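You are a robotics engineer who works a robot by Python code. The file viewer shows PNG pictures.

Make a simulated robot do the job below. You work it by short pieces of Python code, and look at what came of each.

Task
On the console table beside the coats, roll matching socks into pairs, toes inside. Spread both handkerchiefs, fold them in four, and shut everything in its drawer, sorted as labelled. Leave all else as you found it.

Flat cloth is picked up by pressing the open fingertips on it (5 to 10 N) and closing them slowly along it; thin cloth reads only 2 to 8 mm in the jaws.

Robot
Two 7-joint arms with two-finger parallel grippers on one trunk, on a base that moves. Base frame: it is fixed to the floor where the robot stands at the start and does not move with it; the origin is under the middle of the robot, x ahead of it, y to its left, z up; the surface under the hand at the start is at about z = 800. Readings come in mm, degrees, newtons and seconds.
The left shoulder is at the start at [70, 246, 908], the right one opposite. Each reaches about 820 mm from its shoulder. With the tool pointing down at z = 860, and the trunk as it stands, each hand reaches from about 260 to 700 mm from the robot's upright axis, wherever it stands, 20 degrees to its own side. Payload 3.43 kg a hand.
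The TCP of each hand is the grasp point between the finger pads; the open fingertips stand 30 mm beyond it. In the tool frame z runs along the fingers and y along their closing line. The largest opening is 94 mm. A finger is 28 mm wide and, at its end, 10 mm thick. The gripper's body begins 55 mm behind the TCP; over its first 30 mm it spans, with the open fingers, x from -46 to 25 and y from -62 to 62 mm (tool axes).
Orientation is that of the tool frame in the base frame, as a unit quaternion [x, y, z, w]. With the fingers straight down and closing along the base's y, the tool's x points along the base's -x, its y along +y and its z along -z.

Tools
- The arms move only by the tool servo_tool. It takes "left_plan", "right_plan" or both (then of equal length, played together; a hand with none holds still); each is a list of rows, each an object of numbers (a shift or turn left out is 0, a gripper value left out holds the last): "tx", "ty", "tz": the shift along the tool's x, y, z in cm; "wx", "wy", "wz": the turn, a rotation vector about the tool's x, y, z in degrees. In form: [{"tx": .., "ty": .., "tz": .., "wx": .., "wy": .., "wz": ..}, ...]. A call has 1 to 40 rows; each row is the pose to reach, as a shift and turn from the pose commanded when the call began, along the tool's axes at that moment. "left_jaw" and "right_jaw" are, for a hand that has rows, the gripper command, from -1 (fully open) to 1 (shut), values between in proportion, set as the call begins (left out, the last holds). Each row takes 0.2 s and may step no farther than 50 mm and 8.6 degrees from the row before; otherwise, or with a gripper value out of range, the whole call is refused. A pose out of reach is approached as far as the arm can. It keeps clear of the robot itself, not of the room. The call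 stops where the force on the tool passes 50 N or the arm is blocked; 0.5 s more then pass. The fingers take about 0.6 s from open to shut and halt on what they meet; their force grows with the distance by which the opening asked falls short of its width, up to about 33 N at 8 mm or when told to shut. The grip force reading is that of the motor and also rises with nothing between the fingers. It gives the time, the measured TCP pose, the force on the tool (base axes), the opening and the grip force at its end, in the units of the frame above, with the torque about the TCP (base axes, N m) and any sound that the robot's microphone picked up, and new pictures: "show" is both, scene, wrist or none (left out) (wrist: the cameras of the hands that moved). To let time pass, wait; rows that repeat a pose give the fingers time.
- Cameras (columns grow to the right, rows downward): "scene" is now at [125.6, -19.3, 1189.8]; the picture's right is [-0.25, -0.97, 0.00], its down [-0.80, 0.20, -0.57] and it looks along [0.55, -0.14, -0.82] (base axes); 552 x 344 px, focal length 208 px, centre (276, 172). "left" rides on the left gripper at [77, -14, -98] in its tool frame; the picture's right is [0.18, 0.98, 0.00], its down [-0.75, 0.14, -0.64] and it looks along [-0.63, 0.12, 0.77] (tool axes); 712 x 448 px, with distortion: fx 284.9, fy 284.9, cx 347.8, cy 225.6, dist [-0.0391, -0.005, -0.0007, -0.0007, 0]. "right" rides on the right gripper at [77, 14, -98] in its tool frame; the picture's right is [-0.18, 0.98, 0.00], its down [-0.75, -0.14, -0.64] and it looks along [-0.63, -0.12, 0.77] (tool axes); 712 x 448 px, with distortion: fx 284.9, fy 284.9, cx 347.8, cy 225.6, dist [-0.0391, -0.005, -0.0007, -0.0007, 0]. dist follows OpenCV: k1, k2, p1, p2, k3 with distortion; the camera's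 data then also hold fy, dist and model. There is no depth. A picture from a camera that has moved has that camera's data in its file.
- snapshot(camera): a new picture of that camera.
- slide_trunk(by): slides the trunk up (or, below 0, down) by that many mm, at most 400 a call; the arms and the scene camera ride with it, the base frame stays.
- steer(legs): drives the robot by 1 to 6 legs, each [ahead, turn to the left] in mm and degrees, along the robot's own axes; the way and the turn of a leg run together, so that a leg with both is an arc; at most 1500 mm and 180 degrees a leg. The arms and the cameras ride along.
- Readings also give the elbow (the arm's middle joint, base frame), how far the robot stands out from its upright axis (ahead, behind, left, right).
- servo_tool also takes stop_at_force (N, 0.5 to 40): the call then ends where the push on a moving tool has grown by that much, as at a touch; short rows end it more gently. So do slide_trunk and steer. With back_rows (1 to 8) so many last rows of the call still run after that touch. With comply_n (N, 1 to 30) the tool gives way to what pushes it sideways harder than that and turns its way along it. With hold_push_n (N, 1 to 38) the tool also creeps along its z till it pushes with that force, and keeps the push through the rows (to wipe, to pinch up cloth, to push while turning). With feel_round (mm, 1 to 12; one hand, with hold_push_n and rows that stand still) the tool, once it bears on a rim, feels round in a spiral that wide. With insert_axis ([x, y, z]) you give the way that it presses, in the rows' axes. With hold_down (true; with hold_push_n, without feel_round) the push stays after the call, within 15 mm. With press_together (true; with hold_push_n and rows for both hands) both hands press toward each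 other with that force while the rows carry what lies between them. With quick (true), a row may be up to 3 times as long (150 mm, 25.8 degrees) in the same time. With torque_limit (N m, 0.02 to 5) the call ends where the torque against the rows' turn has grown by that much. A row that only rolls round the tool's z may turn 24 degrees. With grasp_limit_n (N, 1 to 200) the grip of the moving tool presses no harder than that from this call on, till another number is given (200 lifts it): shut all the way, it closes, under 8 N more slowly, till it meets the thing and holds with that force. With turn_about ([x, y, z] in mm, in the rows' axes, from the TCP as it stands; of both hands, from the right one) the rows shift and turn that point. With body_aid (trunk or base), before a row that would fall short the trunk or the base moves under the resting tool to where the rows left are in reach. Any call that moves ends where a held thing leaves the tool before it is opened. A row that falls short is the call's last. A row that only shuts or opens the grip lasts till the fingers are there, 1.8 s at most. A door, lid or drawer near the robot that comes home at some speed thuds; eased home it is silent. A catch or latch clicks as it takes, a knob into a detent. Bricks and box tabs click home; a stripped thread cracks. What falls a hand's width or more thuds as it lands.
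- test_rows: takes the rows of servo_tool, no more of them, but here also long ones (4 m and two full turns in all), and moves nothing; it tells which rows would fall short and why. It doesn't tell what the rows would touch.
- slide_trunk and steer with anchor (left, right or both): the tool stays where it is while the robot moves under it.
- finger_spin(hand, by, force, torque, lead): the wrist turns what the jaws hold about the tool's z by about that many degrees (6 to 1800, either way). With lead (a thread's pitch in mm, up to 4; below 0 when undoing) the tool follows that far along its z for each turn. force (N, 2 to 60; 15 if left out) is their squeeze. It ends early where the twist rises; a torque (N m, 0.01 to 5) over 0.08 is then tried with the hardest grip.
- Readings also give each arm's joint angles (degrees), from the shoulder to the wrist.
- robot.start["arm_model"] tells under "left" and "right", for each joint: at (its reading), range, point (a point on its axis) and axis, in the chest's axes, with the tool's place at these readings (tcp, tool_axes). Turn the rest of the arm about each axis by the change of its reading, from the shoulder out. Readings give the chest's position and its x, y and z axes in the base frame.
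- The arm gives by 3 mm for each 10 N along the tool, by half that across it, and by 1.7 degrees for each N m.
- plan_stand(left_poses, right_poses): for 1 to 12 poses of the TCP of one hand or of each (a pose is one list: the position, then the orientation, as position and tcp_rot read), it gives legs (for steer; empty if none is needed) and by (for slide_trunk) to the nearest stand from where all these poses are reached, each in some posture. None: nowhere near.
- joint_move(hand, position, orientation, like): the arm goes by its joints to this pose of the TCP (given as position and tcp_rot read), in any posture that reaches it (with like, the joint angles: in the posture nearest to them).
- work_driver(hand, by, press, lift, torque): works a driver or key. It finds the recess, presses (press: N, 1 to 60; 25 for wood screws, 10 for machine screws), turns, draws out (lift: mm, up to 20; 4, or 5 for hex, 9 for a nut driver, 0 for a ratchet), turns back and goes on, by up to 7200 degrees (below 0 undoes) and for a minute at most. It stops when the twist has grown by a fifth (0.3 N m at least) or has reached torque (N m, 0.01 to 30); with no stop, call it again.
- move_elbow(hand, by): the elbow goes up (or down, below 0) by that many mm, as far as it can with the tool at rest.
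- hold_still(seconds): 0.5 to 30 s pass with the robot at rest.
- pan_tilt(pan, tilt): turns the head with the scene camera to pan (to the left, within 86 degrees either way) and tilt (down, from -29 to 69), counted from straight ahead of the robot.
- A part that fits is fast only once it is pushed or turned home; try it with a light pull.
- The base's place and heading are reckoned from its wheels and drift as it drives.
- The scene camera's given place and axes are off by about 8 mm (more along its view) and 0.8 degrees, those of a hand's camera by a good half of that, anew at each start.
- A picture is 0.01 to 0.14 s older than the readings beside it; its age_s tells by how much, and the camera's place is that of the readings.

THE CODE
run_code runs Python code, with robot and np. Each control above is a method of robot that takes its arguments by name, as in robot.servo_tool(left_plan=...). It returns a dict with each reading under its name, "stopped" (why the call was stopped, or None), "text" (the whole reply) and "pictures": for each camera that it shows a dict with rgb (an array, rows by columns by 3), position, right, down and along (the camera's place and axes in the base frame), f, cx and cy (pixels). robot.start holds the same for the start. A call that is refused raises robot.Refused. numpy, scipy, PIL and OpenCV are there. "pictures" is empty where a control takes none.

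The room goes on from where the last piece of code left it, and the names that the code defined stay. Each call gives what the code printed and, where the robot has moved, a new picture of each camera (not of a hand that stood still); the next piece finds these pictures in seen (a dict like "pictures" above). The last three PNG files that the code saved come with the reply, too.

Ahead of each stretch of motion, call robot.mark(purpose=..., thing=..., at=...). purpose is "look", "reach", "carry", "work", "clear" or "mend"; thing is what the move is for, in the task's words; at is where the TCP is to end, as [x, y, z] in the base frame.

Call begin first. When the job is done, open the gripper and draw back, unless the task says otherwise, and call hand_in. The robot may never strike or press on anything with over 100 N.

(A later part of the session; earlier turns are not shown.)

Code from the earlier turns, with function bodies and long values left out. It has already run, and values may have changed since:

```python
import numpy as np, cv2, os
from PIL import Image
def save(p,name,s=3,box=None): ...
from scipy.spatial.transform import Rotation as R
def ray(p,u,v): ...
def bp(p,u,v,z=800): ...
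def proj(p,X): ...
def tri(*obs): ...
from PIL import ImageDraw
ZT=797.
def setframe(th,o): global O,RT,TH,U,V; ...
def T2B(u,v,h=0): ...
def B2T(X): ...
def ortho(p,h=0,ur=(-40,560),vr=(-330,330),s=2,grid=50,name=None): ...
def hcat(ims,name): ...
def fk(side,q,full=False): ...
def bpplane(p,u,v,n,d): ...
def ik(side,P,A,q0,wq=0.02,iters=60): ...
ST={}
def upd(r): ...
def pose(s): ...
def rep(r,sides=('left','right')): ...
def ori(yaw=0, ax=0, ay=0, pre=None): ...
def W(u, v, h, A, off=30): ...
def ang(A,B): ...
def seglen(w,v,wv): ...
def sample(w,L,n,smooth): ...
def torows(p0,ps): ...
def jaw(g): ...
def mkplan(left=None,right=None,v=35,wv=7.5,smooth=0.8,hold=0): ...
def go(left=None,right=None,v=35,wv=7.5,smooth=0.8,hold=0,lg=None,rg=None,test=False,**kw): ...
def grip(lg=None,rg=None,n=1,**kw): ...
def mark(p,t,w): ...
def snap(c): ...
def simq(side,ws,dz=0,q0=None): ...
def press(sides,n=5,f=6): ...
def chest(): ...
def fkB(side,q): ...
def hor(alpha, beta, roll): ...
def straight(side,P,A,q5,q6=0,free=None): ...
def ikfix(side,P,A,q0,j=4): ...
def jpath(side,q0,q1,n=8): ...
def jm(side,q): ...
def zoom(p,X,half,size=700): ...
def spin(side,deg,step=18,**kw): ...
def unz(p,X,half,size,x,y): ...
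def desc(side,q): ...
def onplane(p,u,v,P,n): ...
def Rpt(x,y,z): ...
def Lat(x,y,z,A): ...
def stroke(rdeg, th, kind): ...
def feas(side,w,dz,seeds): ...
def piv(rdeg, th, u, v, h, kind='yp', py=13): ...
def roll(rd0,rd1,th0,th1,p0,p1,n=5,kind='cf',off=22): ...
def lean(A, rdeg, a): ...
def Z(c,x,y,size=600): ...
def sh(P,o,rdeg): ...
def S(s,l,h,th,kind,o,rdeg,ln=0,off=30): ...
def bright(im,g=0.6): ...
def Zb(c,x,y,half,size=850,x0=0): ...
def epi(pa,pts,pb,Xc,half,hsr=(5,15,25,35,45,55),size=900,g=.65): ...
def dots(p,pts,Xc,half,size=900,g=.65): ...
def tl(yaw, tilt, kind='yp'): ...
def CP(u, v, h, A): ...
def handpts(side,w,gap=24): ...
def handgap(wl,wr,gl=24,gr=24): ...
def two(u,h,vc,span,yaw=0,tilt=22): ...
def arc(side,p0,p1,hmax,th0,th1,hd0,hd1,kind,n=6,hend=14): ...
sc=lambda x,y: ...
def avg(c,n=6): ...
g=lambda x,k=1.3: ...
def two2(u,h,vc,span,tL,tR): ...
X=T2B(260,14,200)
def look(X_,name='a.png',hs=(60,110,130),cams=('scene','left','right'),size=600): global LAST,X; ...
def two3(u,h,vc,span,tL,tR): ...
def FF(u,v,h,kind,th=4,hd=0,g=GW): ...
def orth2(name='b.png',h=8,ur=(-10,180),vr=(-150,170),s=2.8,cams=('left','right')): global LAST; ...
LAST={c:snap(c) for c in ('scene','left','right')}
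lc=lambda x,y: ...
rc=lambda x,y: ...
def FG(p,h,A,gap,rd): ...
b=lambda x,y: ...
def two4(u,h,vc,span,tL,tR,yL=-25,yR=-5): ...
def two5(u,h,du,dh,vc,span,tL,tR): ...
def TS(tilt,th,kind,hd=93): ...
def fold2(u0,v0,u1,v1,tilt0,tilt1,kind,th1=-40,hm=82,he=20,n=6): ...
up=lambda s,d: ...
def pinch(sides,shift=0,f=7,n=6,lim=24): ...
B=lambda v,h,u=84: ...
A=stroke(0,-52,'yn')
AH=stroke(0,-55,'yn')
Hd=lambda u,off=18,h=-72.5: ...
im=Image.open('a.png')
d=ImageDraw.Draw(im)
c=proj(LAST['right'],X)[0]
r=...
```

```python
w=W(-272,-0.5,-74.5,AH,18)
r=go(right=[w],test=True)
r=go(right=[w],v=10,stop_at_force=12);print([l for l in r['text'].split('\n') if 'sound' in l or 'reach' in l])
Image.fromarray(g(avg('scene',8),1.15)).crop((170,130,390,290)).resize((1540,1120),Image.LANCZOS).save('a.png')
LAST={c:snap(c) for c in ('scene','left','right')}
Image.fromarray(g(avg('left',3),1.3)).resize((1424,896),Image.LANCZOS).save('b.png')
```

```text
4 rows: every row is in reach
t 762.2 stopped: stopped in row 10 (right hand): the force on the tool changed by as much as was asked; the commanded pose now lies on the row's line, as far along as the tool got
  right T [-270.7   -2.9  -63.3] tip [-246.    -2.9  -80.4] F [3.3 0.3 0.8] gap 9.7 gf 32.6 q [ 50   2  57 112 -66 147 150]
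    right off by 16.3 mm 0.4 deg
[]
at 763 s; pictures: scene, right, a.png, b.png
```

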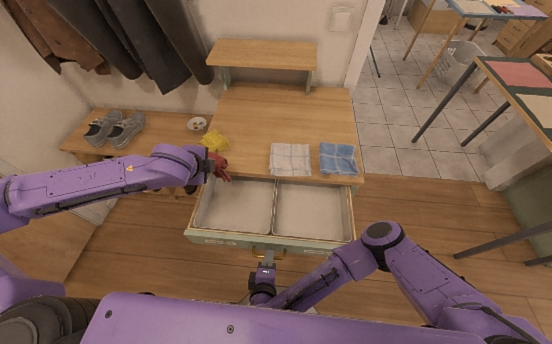

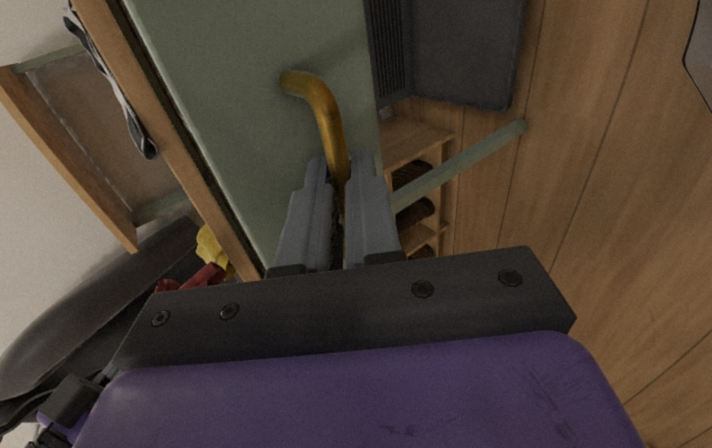

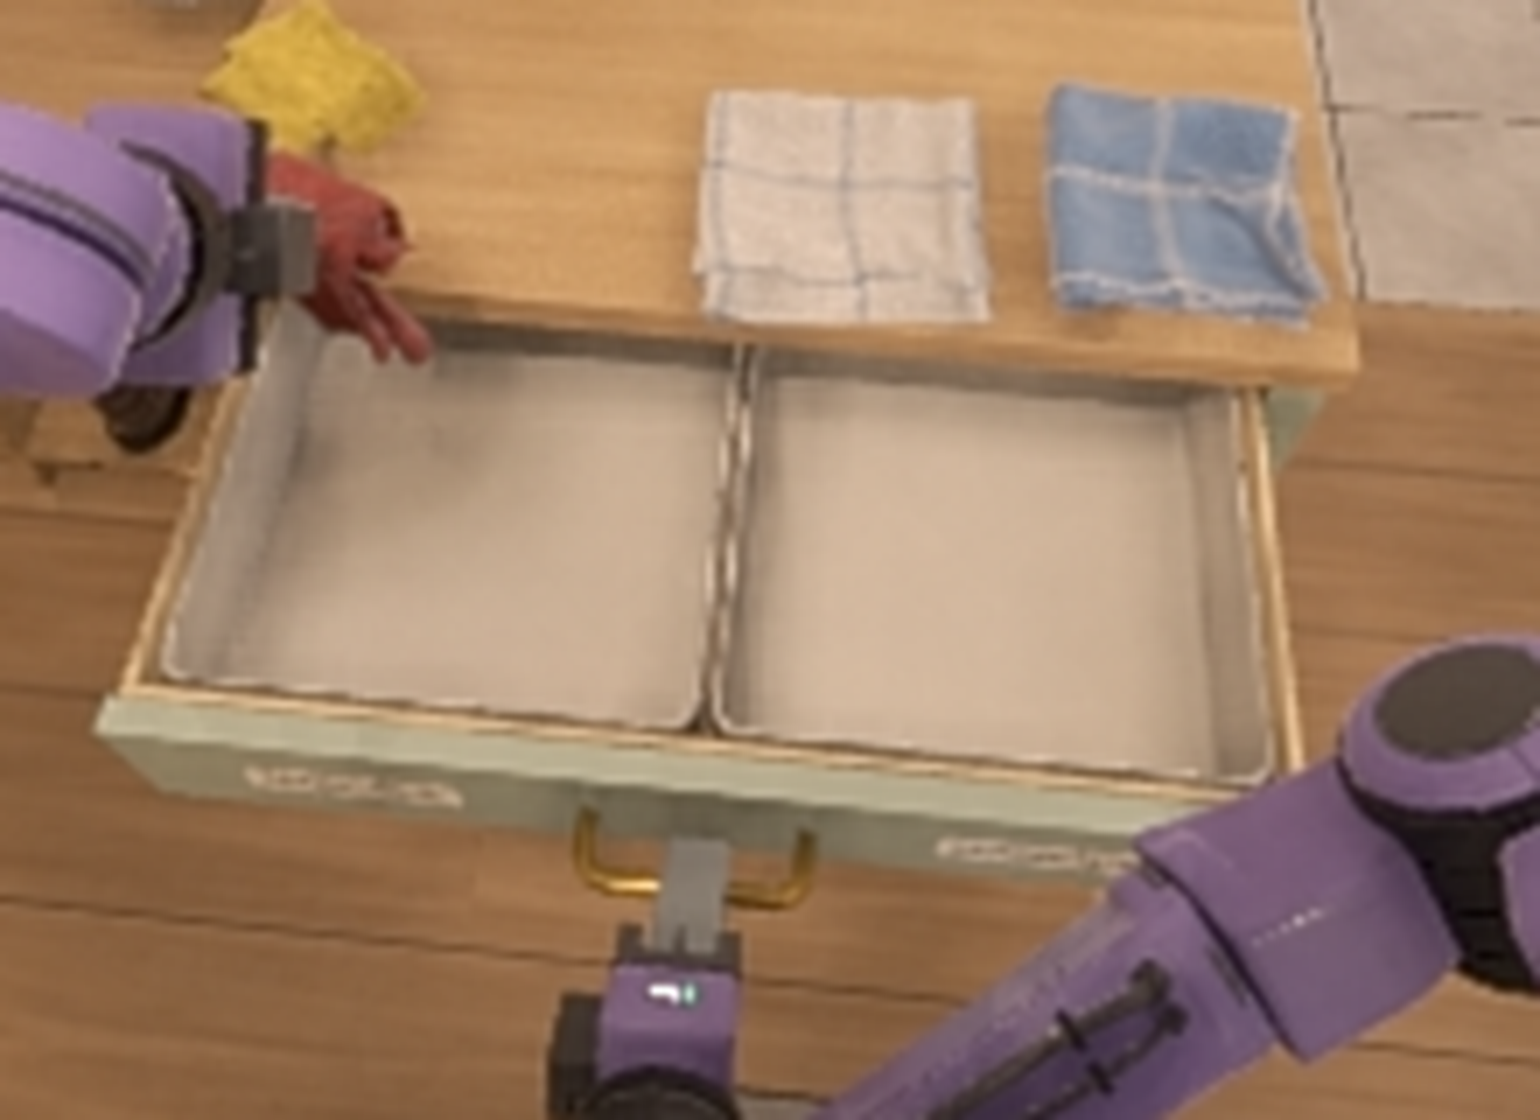

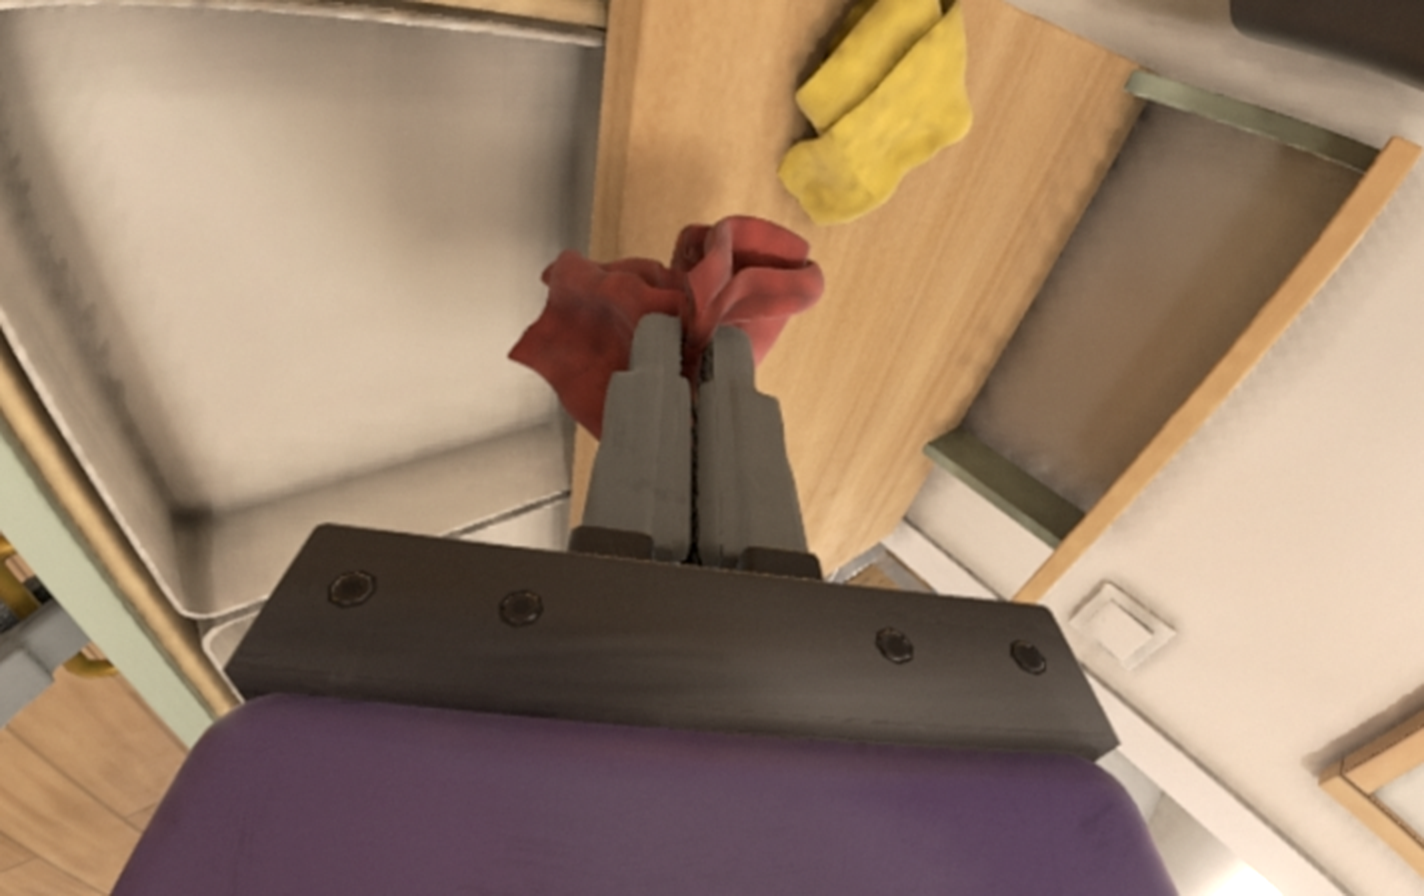

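```python
ps,pl=LAST['scene'],LAST['left']
sc=lambda x,y:(ps,170+x/7,130+y/7);lc=lambda x,y:(pl,x/2,y/2)
for n,obs in dict(rimFR=[lc(190,614),sc(688,722)],floorBR=[lc(556,424),sc(722,374)],rim2=[lc(205,635),sc(722,722)],yel=[lc(830,222),sc(424,100)]).items():
    Xp,e=tri(*obs);print(n,B2T(Xp),np.round(e,1))
for h in (-40,-50):
    print('rim',h,[B2T(bp(*sc(x,y),z=ZT+h))[:2].round() for x,y in [(168,668),(700,722),(715,722),(1268,775),(255,375),(740,350),(1232,395)]])
for h in (-110,-120):
    print('floor',h,[B2T(bp(*sc(x,y),z=ZT+h))[:2].round() for x,y in [(330,345),(722,374),(770,376),(1185,405),(1215,765),(225,660)]], [B2T(bp(*lc(x,y),z=ZT+h))[:2].round() for x,y in [(185,515),(556,424),(20,150),(570,100)]])
print('front top',[B2T(bp(*sc(x,y),z=ZT-25))[:2].round() for x,y in [(105,700),(98,730),(700,762),(700,790)]])
print(B2T(np.array(ps['position'])),B2T(np.array(pl['position'])))
```

```text
rimFR [-193.4    8.1  -36.4] [1.3 1.3]
floorBR [ 20.7  14.8 -86.4] [0.4 0.4]
rim2 [-192.6   -7.1  -34.1] [1.2 1.2]
yel [120.3 187.7  10.9] [0.6 0.6]
rim -40 [array([-189.,  247.]), array([-190.,    2.]), array([-190.,   -4.]), array([-190., -247.]), array([-32., 252.]), array([7., 3.]), array([   4., -250.])]
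rim -50 [array([-185.,  251.]), array([-187.,    3.]), array([-186.,   -4.]), array([-187., -250.]), array([-26., 256.]), array([14.,  4.]), array([  10., -253.])]
floor -110 [array([ 33., 246.]), array([35., 17.]), array([ 36., -11.]), array([  39., -246.]), array([-165., -245.]), array([-158.,  250.])] [array([-191.,    4.]), array([34., -7.]), array([-187.,  191.]), array([ 34., 212.])]
floor -120 [array([ 39., 249.]), array([41., 17.]), array([ 42., -11.]), array([  45., -249.]), array([-161., -248.]), array([-155.,  254.])] [array([-192.,   -5.]), array([ 40., -16.]), array([-189.,  189.]), array([ 39., 210.])]
front top [array([-210.,  263.]), array([-224.,  261.]), array([-213.,   -0.]), array([-224.,   -2.])]
[-403.2  -36.6  602.7] [-135.6  271.1  196. ]
at 763 s; pictures: none, as the robot has not moved
```

```python
P0=pose('right');back=lambda d,dz=0:(P0[0]-d*AH[:,2]+[0,0,dz],AH)
Rw1=[back(26)]
Rw2=[W(-258,-40,15,stroke(8,-40,'yn')),W(-120,-150,90,stroke(50,-12,'yn')),W(40,-175,95,TS(12,0,'yn',88))]
Lw=[W(-70,170,92,stroke(-30,-38,'yp')),W(-110,115,55,stroke(-65,-38,'yp')),W(-128,78,18,stroke(-90,-38,'yp'))]
simq('left',Lw+[W(-130,115,-78,stroke(-90,-30,'yp'))]);simq('right',Rw1+Rw2)
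r=go(right=Rw1+Rw2,test=True);r2=go(left=Lw,test=True)
if 'every row' in r['text'] and 'every row' in r2['text']:
    mark('clear','drawer (handle)',Rw1[0])
    grip(rg=28)
    go(right=Rw1,v=20)
    mark('carry','red socks (roll) into SOCKS',W(-130,115,-78,stroke(-90,-30,'yp')))
    go(left=Lw,right=Rw2,v=36,wv=8,rg=44)
    pl0=pl
    LAST={c:snap(c) for c in ('scene','left','right')}
    Image.fromarray(g(avg('left',3),1.3)).resize((1424,896),Image.LANCZOS).save('b.png')
    Image.fromarray(g(avg('scene',8),1.15)).crop((170,130,390,290)).resize((1320,960),Image.LANCZOS).save('a.png')
```

```text
left [  90   86   79  138 -103  -57  -42] err 0 0 elbow [-405.3  488.3  314.9] wrist [-187.4  237.7  265.3]
left [ 86  81  76 132 -80 -47 -95] err 0 0 elbow [-382.4  482.8  308.7] wrist [-167.4  237.8  228.3]
left [  82   69   76  122  -62  -52 -126] err 0 0 elbow [-329.4  461.5  294.9] wrist [-128.1  213.5  191.3]
left [  75   65   70  114  -73  -47 -128] err 0 0 elbow [-317.7  452.1  273.6] wrist [-130.1  225.   112.5]
right [ 54  -2  54 115 -71 160 145] err 0 0 elbow [-241.1 -256.8  136.3] wrist [-447.5   -3.    60.6]
right [ 57  17  73 139 -49 148 136] err 0 0 elbow [-230.1 -349.4  157.6] wrist [-398.1  -59.8  183.5]
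right [ 82  52  95 128  50  98  86] err 0 0 elbow [-264.  -500.5  294.4] wrist [-149.4 -185.   305.2]
right [92 36 85 93 52 96 31] err 0 0 elbow [-212.5 -437.4  329.6] wrist [  -5.8 -173.4  310.2]
17 rows: right hand would fall short: row 3, 4, 5, 6, 7, 8, 9, 10, 11, 12, 13, 14, 15, 16, 17 (row 3: the arm would meet the robot's body; short by 21.0 mm and 4.0 degrees; another posture of the arm reaches the last pose; with body_aid the robot looks for a place from which the rows are in reach)
14 rows: every row is in reach
at 763 s; pictures: scene
```

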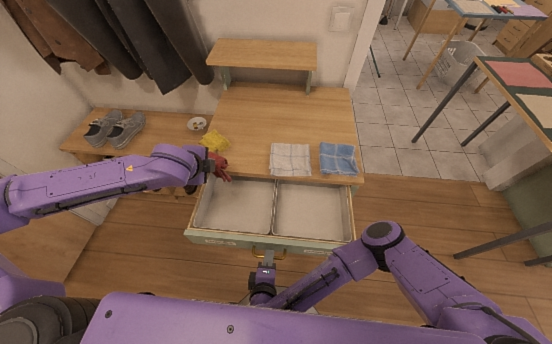

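```python
bar=B2T(P0[0]+18*AH[:,2]);print(bar)
Rw1=[W(bar[0],bar[1],bar[2],stroke(0,-48,'yn'),32),W(bar[0],bar[1],bar[2],stroke(0,-40,'yn'),48)]
Rw2=[W(-262,-30,-5,stroke(8,-24,'yn')),W(-130,-150,80,stroke(50,-8,'yn')),W(40,-175,95,TS(12,0,'yn',88))]
r=go(right=Rw1+Rw2,test=True)
if 'every row' in r['text']:
    mark('clear','drawer (handle)',Rw1[-1])
    grip(rg=28)
    go(right=Rw1,v=18,wv=6)
    mark('carry','red socks (roll) into SOCKS',W(-130,115,-78,stroke(-90,-30,'yp')))
    go(left=Lw,right=Rw2,v=36,wv=8,rg=44)
    pl0=pl
    LAST={c:snap(c) for c in ('scene','left','right')}
    Image.fromarray(g(avg('left',3),1.3)).resize((1424,896),Image.LANCZOS).save('b.png')
    Image.fromarray(g(avg('scene',8),1.15)).crop((170,130,390,290)).resize((1320,960),Image.LANCZOS).save('a.png')
```

```text
[-255.9   -2.9  -73.6]
18 rows: right hand would fall short: row 3, 4, 5, 6, 7, 8, 9, 10, 11, 12, 13, 14, 15, 16, 17, 18 (row 3: the arm would meet the robot's body; short by 6.0 mm and 3.0 degrees; another posture of the arm reaches the last pose; with body_aid the robot looks for a place from which the rows are in reach)
at 763 s; pictures: scene
```

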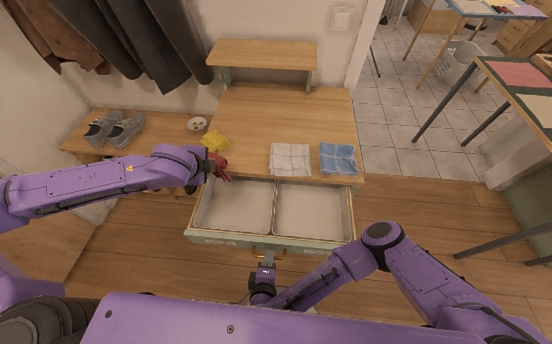

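```python
def LH(tau,ln,hd=0):
    A=stroke(hd,-tau,'yn');return R.from_rotvec(A[:,1]*np.radians(ln)).as_matrix()@A
simq('right',Rw1+Rw2[:1])
for t1,l1,t2,l2 in ((55,-8,52,-18),(52,-10,48,-24),(55,0,55,0),(58,-6,60,-15)):
    Ra=[W(*bar,LH(t1,l1),32),W(*bar,LH(t2,l2),48)]
    Rb=[W(-268,-35,-5,LH(t2-12,l2-6,8)),W(-130,-150,80,stroke(50,-12,'yn')),W(40,-175,95,TS(12,0,'yn',88))]
    print(t1,l1,t2,l2,end=' ');r=go(right=Ra+Rb,test=True)
```

```text
right [ 49   5  62 116 -59 145 149] err 0 0 elbow [-252.5 -289.9  120.6] wrist [-420.8   -2.9   74.9]
right [ 48   7  68 121 -52 144 146] err 0 0 elbow [-254.1 -300.8  119.2] wrist [-408.8   -2.9  108.7]
right [ 49  19  86 134 -29 139 133] err 0 0 elbow [-252.2 -357.3  132.5] wrist [-350.6  -42.5  196. ]
55 -8 52 -18 18 rows: right hand would fall short: row 5, 6, 7, 8, 9, 10, 11, 12, 13, 14, 15, 16, 17, 18 (row 5: the arm would meet the robot's body; short by 20.0 mm and 5.0 degrees; another posture of the arm reaches the last pose; with body_aid the robot looks for a place from which the rows are in reach)
52 -10 48 -24 19 rows: right hand would fall short: row 6, 7, 8, 9, 10, 11, 12, 13, 14, 15, 16, 17, 18, 19 (row 6: the arm would meet the robot's body; short by 25.0 mm and 6.0 degrees; another posture of the arm reaches the last pose; with body_aid the robot looks for a place from which the rows are in reach)
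55 0 55 0 17 rows: right hand would fall short: row 3, 4, 5, 6, 7, 8, 9, 10, 11, 12, 13, 14, 15, 16, 17 (row 3: the arm would meet the robot's body; short by 12.0 mm and 3.0 degrees; another posture of the arm reaches the last pose; with body_aid the robot looks for a place from which the rows are in reach)
58 -6 60 -15 18 rows: right hand would fall short: row 5, 6, 7, 8, 9, 10, 11, 12, 13, 14, 15, 16, 17, 18 (row 5: the arm would meet the robot's body; short by 14.0 mm and 3.0 degrees; another posture of the arm reaches the last pose; with body_aid the robot looks for a place from which the rows are in reach)
at 763 s; pictures: scene
```

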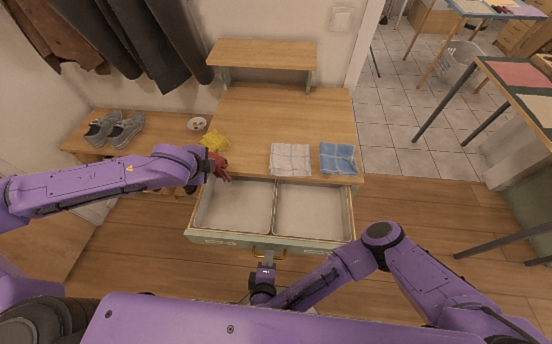

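```python
for t1,l1,t2,l2,v3,h3 in ((55,-8,54,-16,-120,-55),(52,-8,48,-16,-130,-50),(50,-5,42,-10,-150,-45)):
    Ra=[W(*bar,LH(t1,l1),32),W(bar[0],bar[1]-8,bar[2],LH(t2,l2),46)]
    Rb=[W(-266,v3,h3,LH(t2-10,l2,10)),W(-225,-200,15,LH(18,-10,30)),W(-100,-200,80,stroke(62,-6,'yn')),W(40,-175,95,TS(12,0,'yn',88))]
    print(t1,l1,t2,l2,end=' ');r=go(right=Ra+Rb,test=True)
    if 'every row' in r['text']:simq('right',Ra+Rb);break
```

```text
55 -8 54 -16 20 rows: right hand would fall short: row 6, 7, 8, 9, 10, 11, 12, 13, 14, 15, 16, 17, 18, 19, 20 (row 6: joint 4 at its end (1 is at the shoulder); short by 7.0 mm and 1.0 degrees; another posture of the arm reaches the last pose; with body_aid the robot looks for a place from which the rows are in reach)
52 -8 48 -16 20 rows: right hand would fall short: row 6, 7, 8, 9, 10, 11, 12, 13, 14, 15, 16, 17, 18, 19, 20 (row 6: joint 4 at its end (1 is at the shoulder); short by 11.0 mm and 1.0 degrees; another posture of the arm reaches the last pose; with body_aid the robot looks for a place from which the rows are in reach)
50 -5 42 -10 20 rows: right hand would fall short: row 4, 5, 6, 7, 8, 9, 10, 11, 12, 13, 14, 15, 16, 17, 18, 19, 20 (row 4: the arm would meet the robot's body; short by 8.0 mm and 1.0 degrees; another posture of the arm reaches the last pose; with body_aid the robot looks for a place from which the rows are in reach)
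at 763 s; pictures: scene
```

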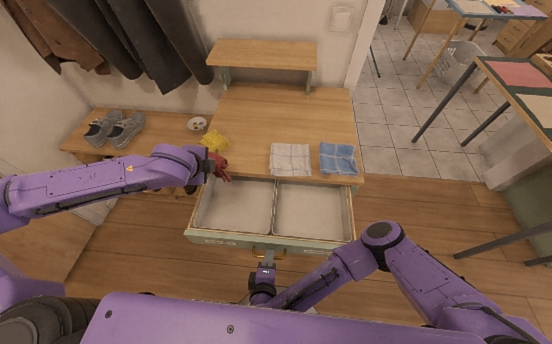

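```python
mark('clear','drawer (handle)',W(*bar,LH(45,-5),46))
grip(rg=28)
r=robot.slide_trunk(by=75,anchor='both');rep(r);print(B2T(np.array(ST['chest position'])))
Ra=[W(*bar,LH(50,-4),32),W(bar[0],bar[1]-6,bar[2],LH(42,-8),48)]
Rb=[W(-262,-45,-10,LH(24,-6,10)),W(-140,-150,75,stroke(50,-6,'yn')),W(40,-175,95,TS(12,0,'yn',88))]
r=go(right=Ra+Rb,test=True);r2=go(left=Lw,test=True)
```

```text
t 763.5 stopped: None
  right T [-271.7   -3.4  -62. ] tip [-247.1   -3.2  -79.1] F [1.5 0.1 1. ] gap 27.7 gf 0.2 q [ 50   2  57 112 -66 147 151]
t 765.7 stopped: None
  left T [-64.8 194.4 128.1] tip [-46.3 194.3 104.5] F [-0.6 -0.2  0. ] gap 6.1 gf 20.6 q [  82   73   74  134 -127  -73    9]
  right T [-272.1   -3.1  -62.3] tip [-247.4   -3.   -79.4] F [0.6 0.  1.2] gap 27.7 gf 0.1 q [ 40   3  56  98 -61 129 165]
[-531.3  -43.5  396.9]
18 rows: every row is in reach
14 rows: every row is in reach
at 766 s; pictures: scene, right
```

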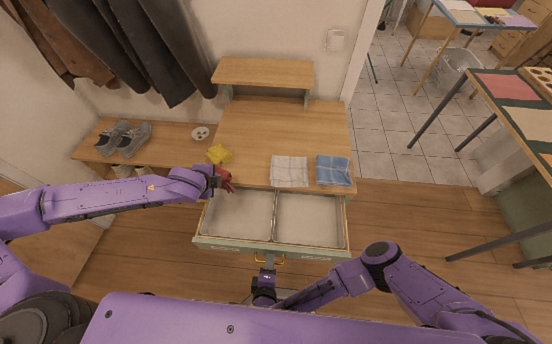

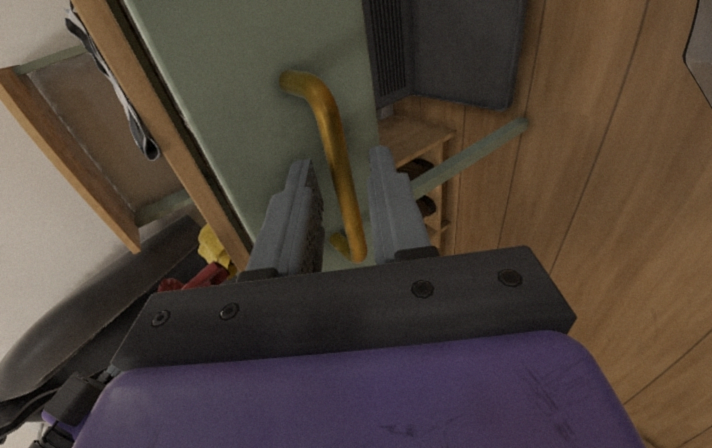

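```python
go(right=Ra,v=18,wv=6)
mark('carry','red socks (roll) into SOCKS',W(-130,115,-78,stroke(-90,-30,'yp')))
go(left=Lw,right=Rb,v=36,wv=8,rg=44)
pl0=pl
LAST={c:snap(c) for c in ('scene','left','right')}
Image.fromarray(g(avg('left',3),1.3)).resize((1424,896),Image.LANCZOS).save('b.png')
Image.fromarray(g(avg('scene',8),1.15)).crop((170,130,390,290)).resize((1320,960),Image.LANCZOS).save('a.png')
```

```text
t 767.3 stopped: None
  right T [-287.4  -16.   -38. ] tip [-267.5  -11.8  -60.1] F [ 0.2 -0.2  1.9] gap 27.7 gf 0.1 q [ 37  18  66 115 -52 113 163]
t 771.2 stopped: None
  left T [-127.6   96.6   41.3] tip [-127.7   78.1   17.7] F [ 0.8 -0.2  0.5] gap 5.6 gf 18.0 q [  79   63   67  114  -64  -40 -137]
  right T [  33.5 -174.4  125.1] tip [  39.7 -174.7   95.8] F [ 0.6  0.7 -0.6] gap 43.7 gf 0.1 q [82 35 87 91 46 91 33]
at 772 s; pictures: scene, right, left, b.png, a.png
```

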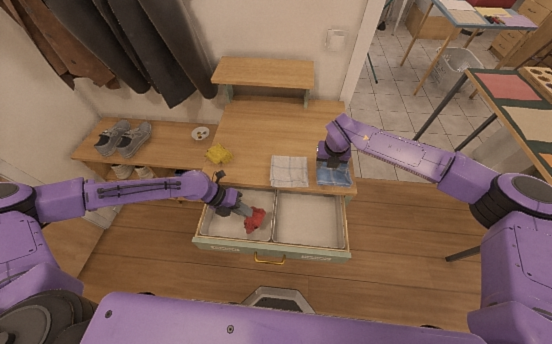

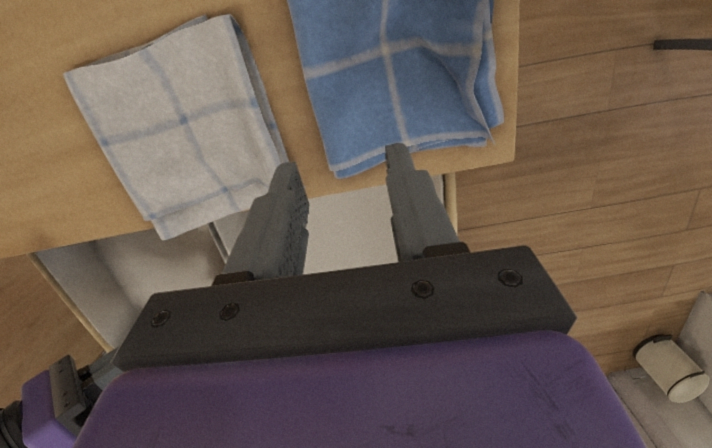

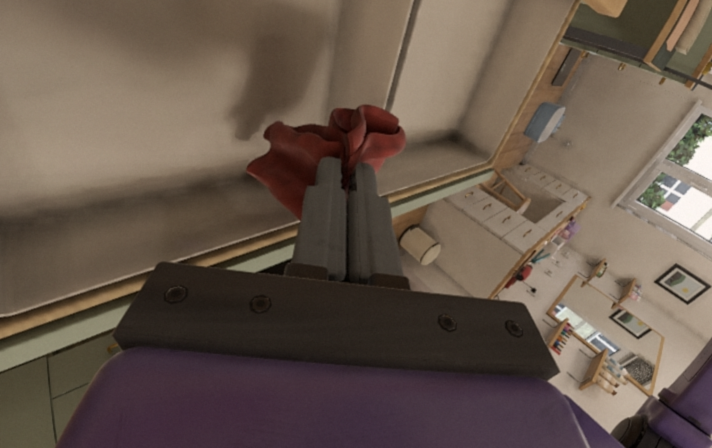

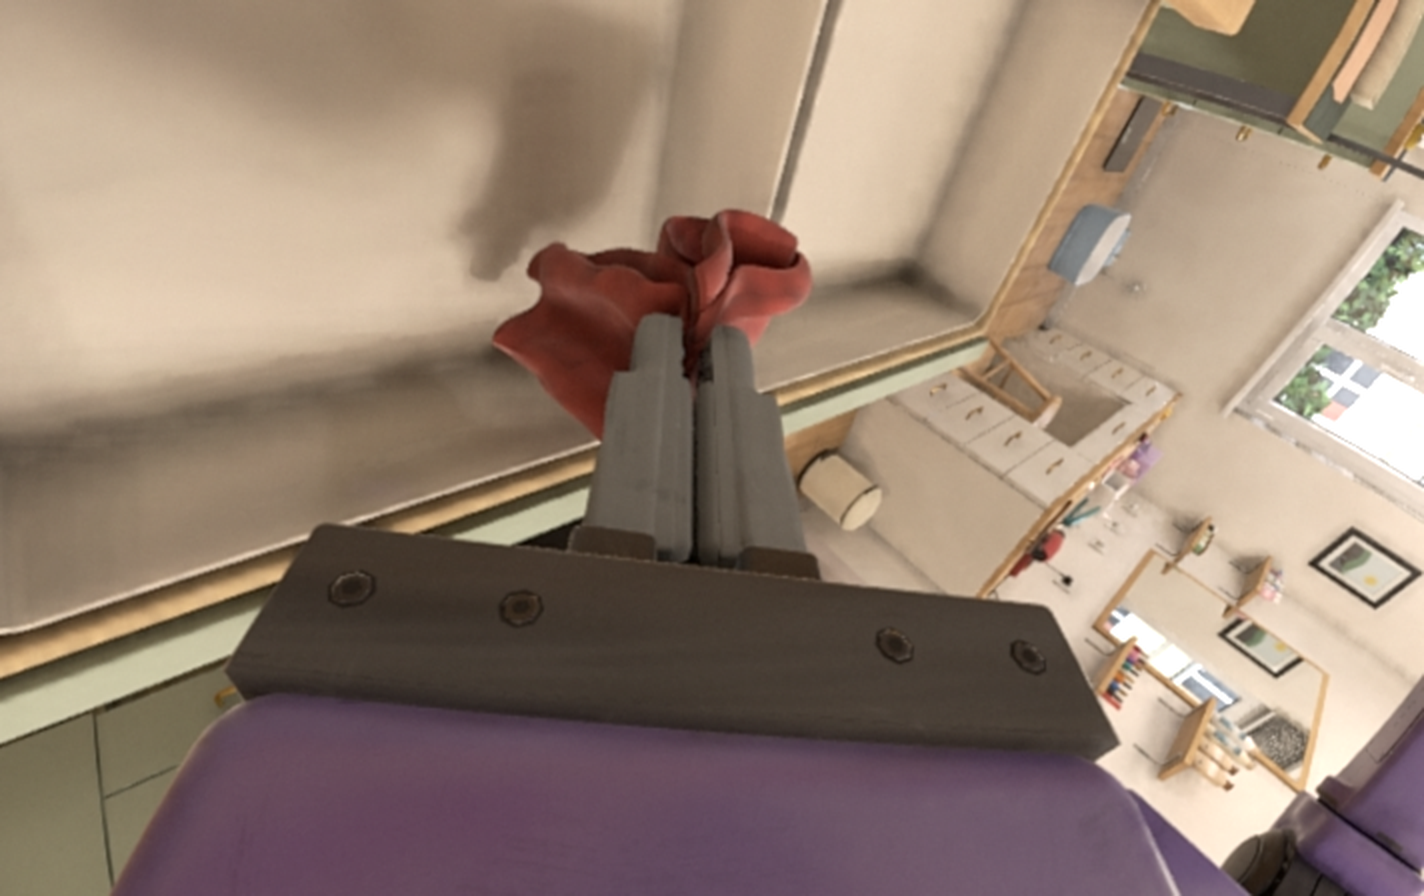

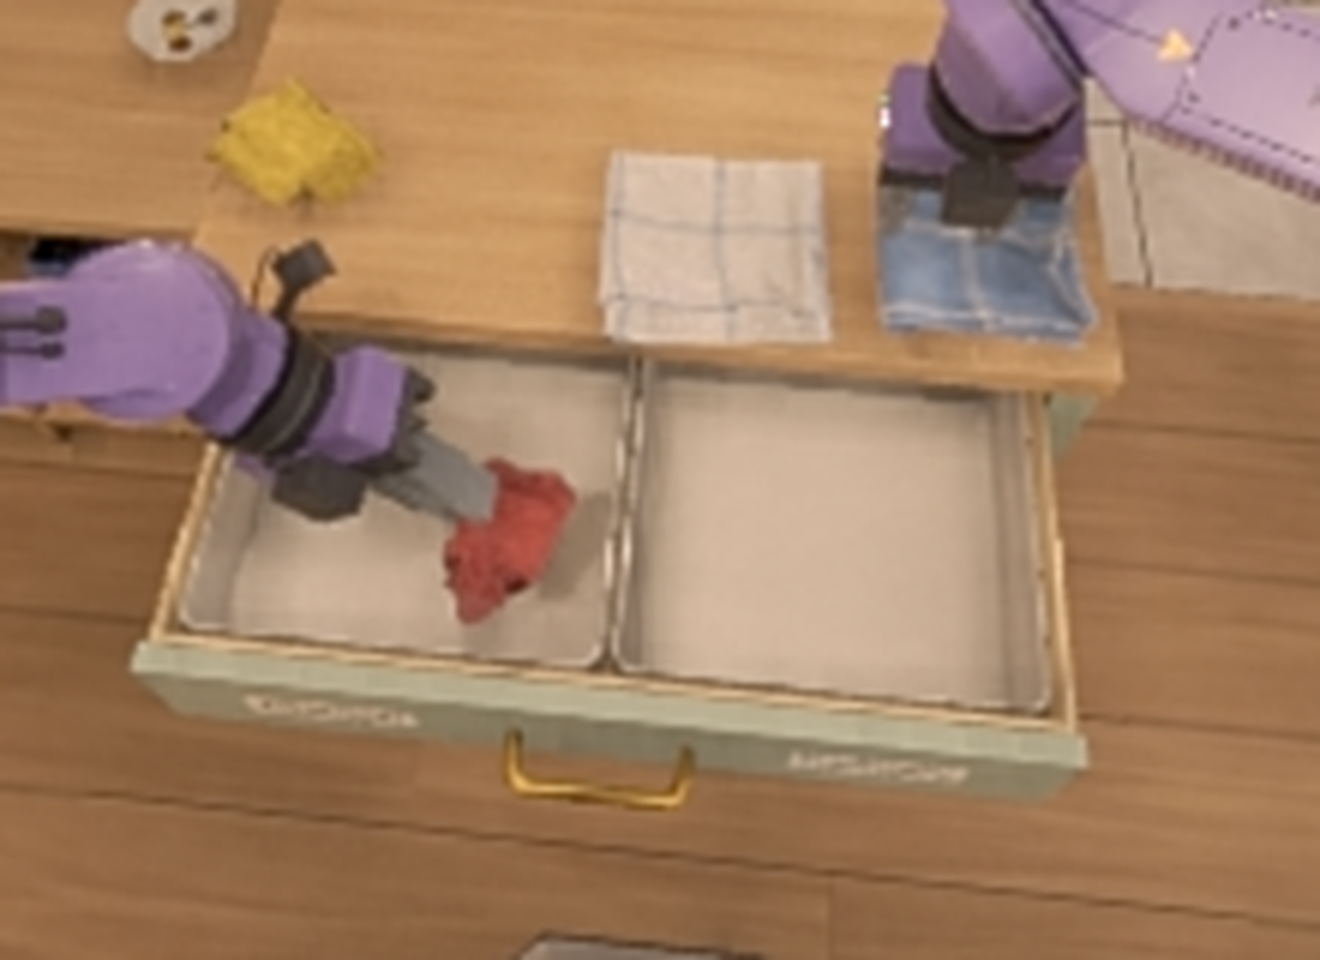

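```python
ps,pl=LAST['scene'],LAST['left']
sc=lambda x,y:(ps,170+x/6,130+y/6);lc=lambda x,y:(pl,x/2,y/2);l0=lambda x,y:(pl0,x/2,y/2)
def atv(o,axis,val):
    P,d=ray(*o);a=B2T(P);b=B2T(P+d*100);t=(val-a[axis])/(b[axis]-a[axis]);return (a+(b-a)*t).round(1)
print('front floor',[atv(lc(*p),0,-186) for p in [(50,448),(300,398),(450,358)]],'rim',[atv(lc(*p),2,-36) for p in [(50,622),(500,478)]])
print('divider floor',[atv(lc(*p),1,11) for p in [(662,60),(655,180)]],'rim',[atv(lc(*p),2,-36) for p in [(815,40),(780,190)]])
print('old view',[atv(l0(*p),1,11) for p in [(250,510),(500,440)]],[atv(l0(*p),0,-186) for p in [(130,440),(60,260)]])
for n,obs in dict(cuffN=[lc(495,342),sc(470,620)],cuffF=[lc(555,245),sc(495,460)],front=[lc(800,265),sc(572,490)],corner=[lc(915,272),sc(1010,700)]).items():
    Xp,e=tri(*obs);print(n,B2T(Xp),np.round(e,1))
```

```text
front floor [array([-186. ,  227.1,  -93.3]), array([-186. ,  159.2,  -90.7]), array([-186. ,  104.1,  -97. ])] rim [array([-198.2,  231.5,  -36. ]), array([-199.1,  109.9,  -36. ])]
divider floor [array([ -75.5,   11. , -105.5]), array([-119. ,   11. ,  -99.4])] rim [array([-56.3,   5.2, -36. ]), array([-102.1,    3. ,  -36. ])]
old view [array([-160.6,   11. ,  -91.7]), array([-18.3,  11. , -90.2])] [array([-186. ,   93.8,  -60.4]), array([-186. ,  156.5,  -92.6])]
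cuffN [-164.7   91.2  -72.6] [4.1 4.1]
cuffF [-95.3  91.  -10.5] [15.8 15.8]
front [-108.3   30.1    4.8] [2.1 2.1]
corner [-179.6 -237.1  -91.3] [6.3 6.3]
at 772 s; pictures: none, as the robot has not moved
```

```python
from PIL import Image
LAST={c:snap(c) for c in ('scene','left','right')}
ims=[cv2.resize(g(avg('scene',3),1.15),None,fx=3,fy=3,interpolation=cv2.INTER_CUBIC)]
Image.fromarray(ims[0]).save('s.png')
Image.fromarray(cv2.resize(g(avg('left',3),1.5),None,fx=2,fy=2,interpolation=cv2.INTER_CUBIC)).save('l.png')
Image.fromarray(cv2.resize(g(avg('right',3),1.5),None,fx=2,fy=2,interpolation=cv2.INTER_CUBIC)).save('r.png')
for s in ('left','right'):
    P,A=pose(s);print(s,B2T(P+30*A[:,2]),ST[s+'_finger_gap'],ST[s+'_joint angles'])
import linecache
ks=sorted([k for k in linecache.cache if str(k).startswith('code')],key=lambda k:int(''.join(c for c in k if c.isdigit()) or 0))
print(ks[-6:])
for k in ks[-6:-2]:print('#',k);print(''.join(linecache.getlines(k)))
```

```text
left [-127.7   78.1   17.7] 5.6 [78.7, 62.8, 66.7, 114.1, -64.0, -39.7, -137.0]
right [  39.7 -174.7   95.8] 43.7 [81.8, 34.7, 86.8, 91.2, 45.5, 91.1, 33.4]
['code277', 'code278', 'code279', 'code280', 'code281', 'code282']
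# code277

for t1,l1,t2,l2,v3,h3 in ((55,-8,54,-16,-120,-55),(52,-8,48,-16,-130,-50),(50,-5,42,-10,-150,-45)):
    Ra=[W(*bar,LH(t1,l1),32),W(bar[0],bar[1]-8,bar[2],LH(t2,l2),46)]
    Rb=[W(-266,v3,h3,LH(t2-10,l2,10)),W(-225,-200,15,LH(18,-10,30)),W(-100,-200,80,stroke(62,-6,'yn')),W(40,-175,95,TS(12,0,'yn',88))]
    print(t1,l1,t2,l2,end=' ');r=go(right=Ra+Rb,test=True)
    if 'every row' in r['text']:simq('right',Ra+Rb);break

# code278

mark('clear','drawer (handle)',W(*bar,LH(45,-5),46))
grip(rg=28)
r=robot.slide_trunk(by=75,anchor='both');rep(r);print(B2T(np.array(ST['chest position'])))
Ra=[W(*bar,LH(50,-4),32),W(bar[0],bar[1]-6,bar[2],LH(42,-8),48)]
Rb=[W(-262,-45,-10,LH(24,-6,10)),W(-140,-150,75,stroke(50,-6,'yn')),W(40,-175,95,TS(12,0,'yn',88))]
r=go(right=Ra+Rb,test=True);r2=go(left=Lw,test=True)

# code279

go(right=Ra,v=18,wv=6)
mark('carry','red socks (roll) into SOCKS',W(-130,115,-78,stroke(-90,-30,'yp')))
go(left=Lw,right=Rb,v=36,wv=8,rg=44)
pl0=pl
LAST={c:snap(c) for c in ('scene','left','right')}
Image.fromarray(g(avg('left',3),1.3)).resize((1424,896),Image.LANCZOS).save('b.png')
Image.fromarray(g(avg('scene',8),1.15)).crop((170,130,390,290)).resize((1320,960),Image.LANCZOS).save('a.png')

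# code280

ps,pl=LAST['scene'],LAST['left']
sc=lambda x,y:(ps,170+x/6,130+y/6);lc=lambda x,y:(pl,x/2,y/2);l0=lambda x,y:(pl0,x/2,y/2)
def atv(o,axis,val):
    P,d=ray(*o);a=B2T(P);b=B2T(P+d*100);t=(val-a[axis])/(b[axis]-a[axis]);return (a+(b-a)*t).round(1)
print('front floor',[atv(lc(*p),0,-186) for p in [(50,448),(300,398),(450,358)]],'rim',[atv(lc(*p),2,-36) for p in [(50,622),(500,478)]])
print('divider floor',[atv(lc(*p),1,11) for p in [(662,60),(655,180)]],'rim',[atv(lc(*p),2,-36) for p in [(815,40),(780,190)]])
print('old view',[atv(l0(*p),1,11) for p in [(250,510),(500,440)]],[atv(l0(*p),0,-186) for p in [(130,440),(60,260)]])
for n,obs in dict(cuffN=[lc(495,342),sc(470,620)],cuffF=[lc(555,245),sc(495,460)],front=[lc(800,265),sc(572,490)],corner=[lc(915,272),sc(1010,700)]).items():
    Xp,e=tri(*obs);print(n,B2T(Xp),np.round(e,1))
at 772 s; pictures: s.png, l.png, r.png
```

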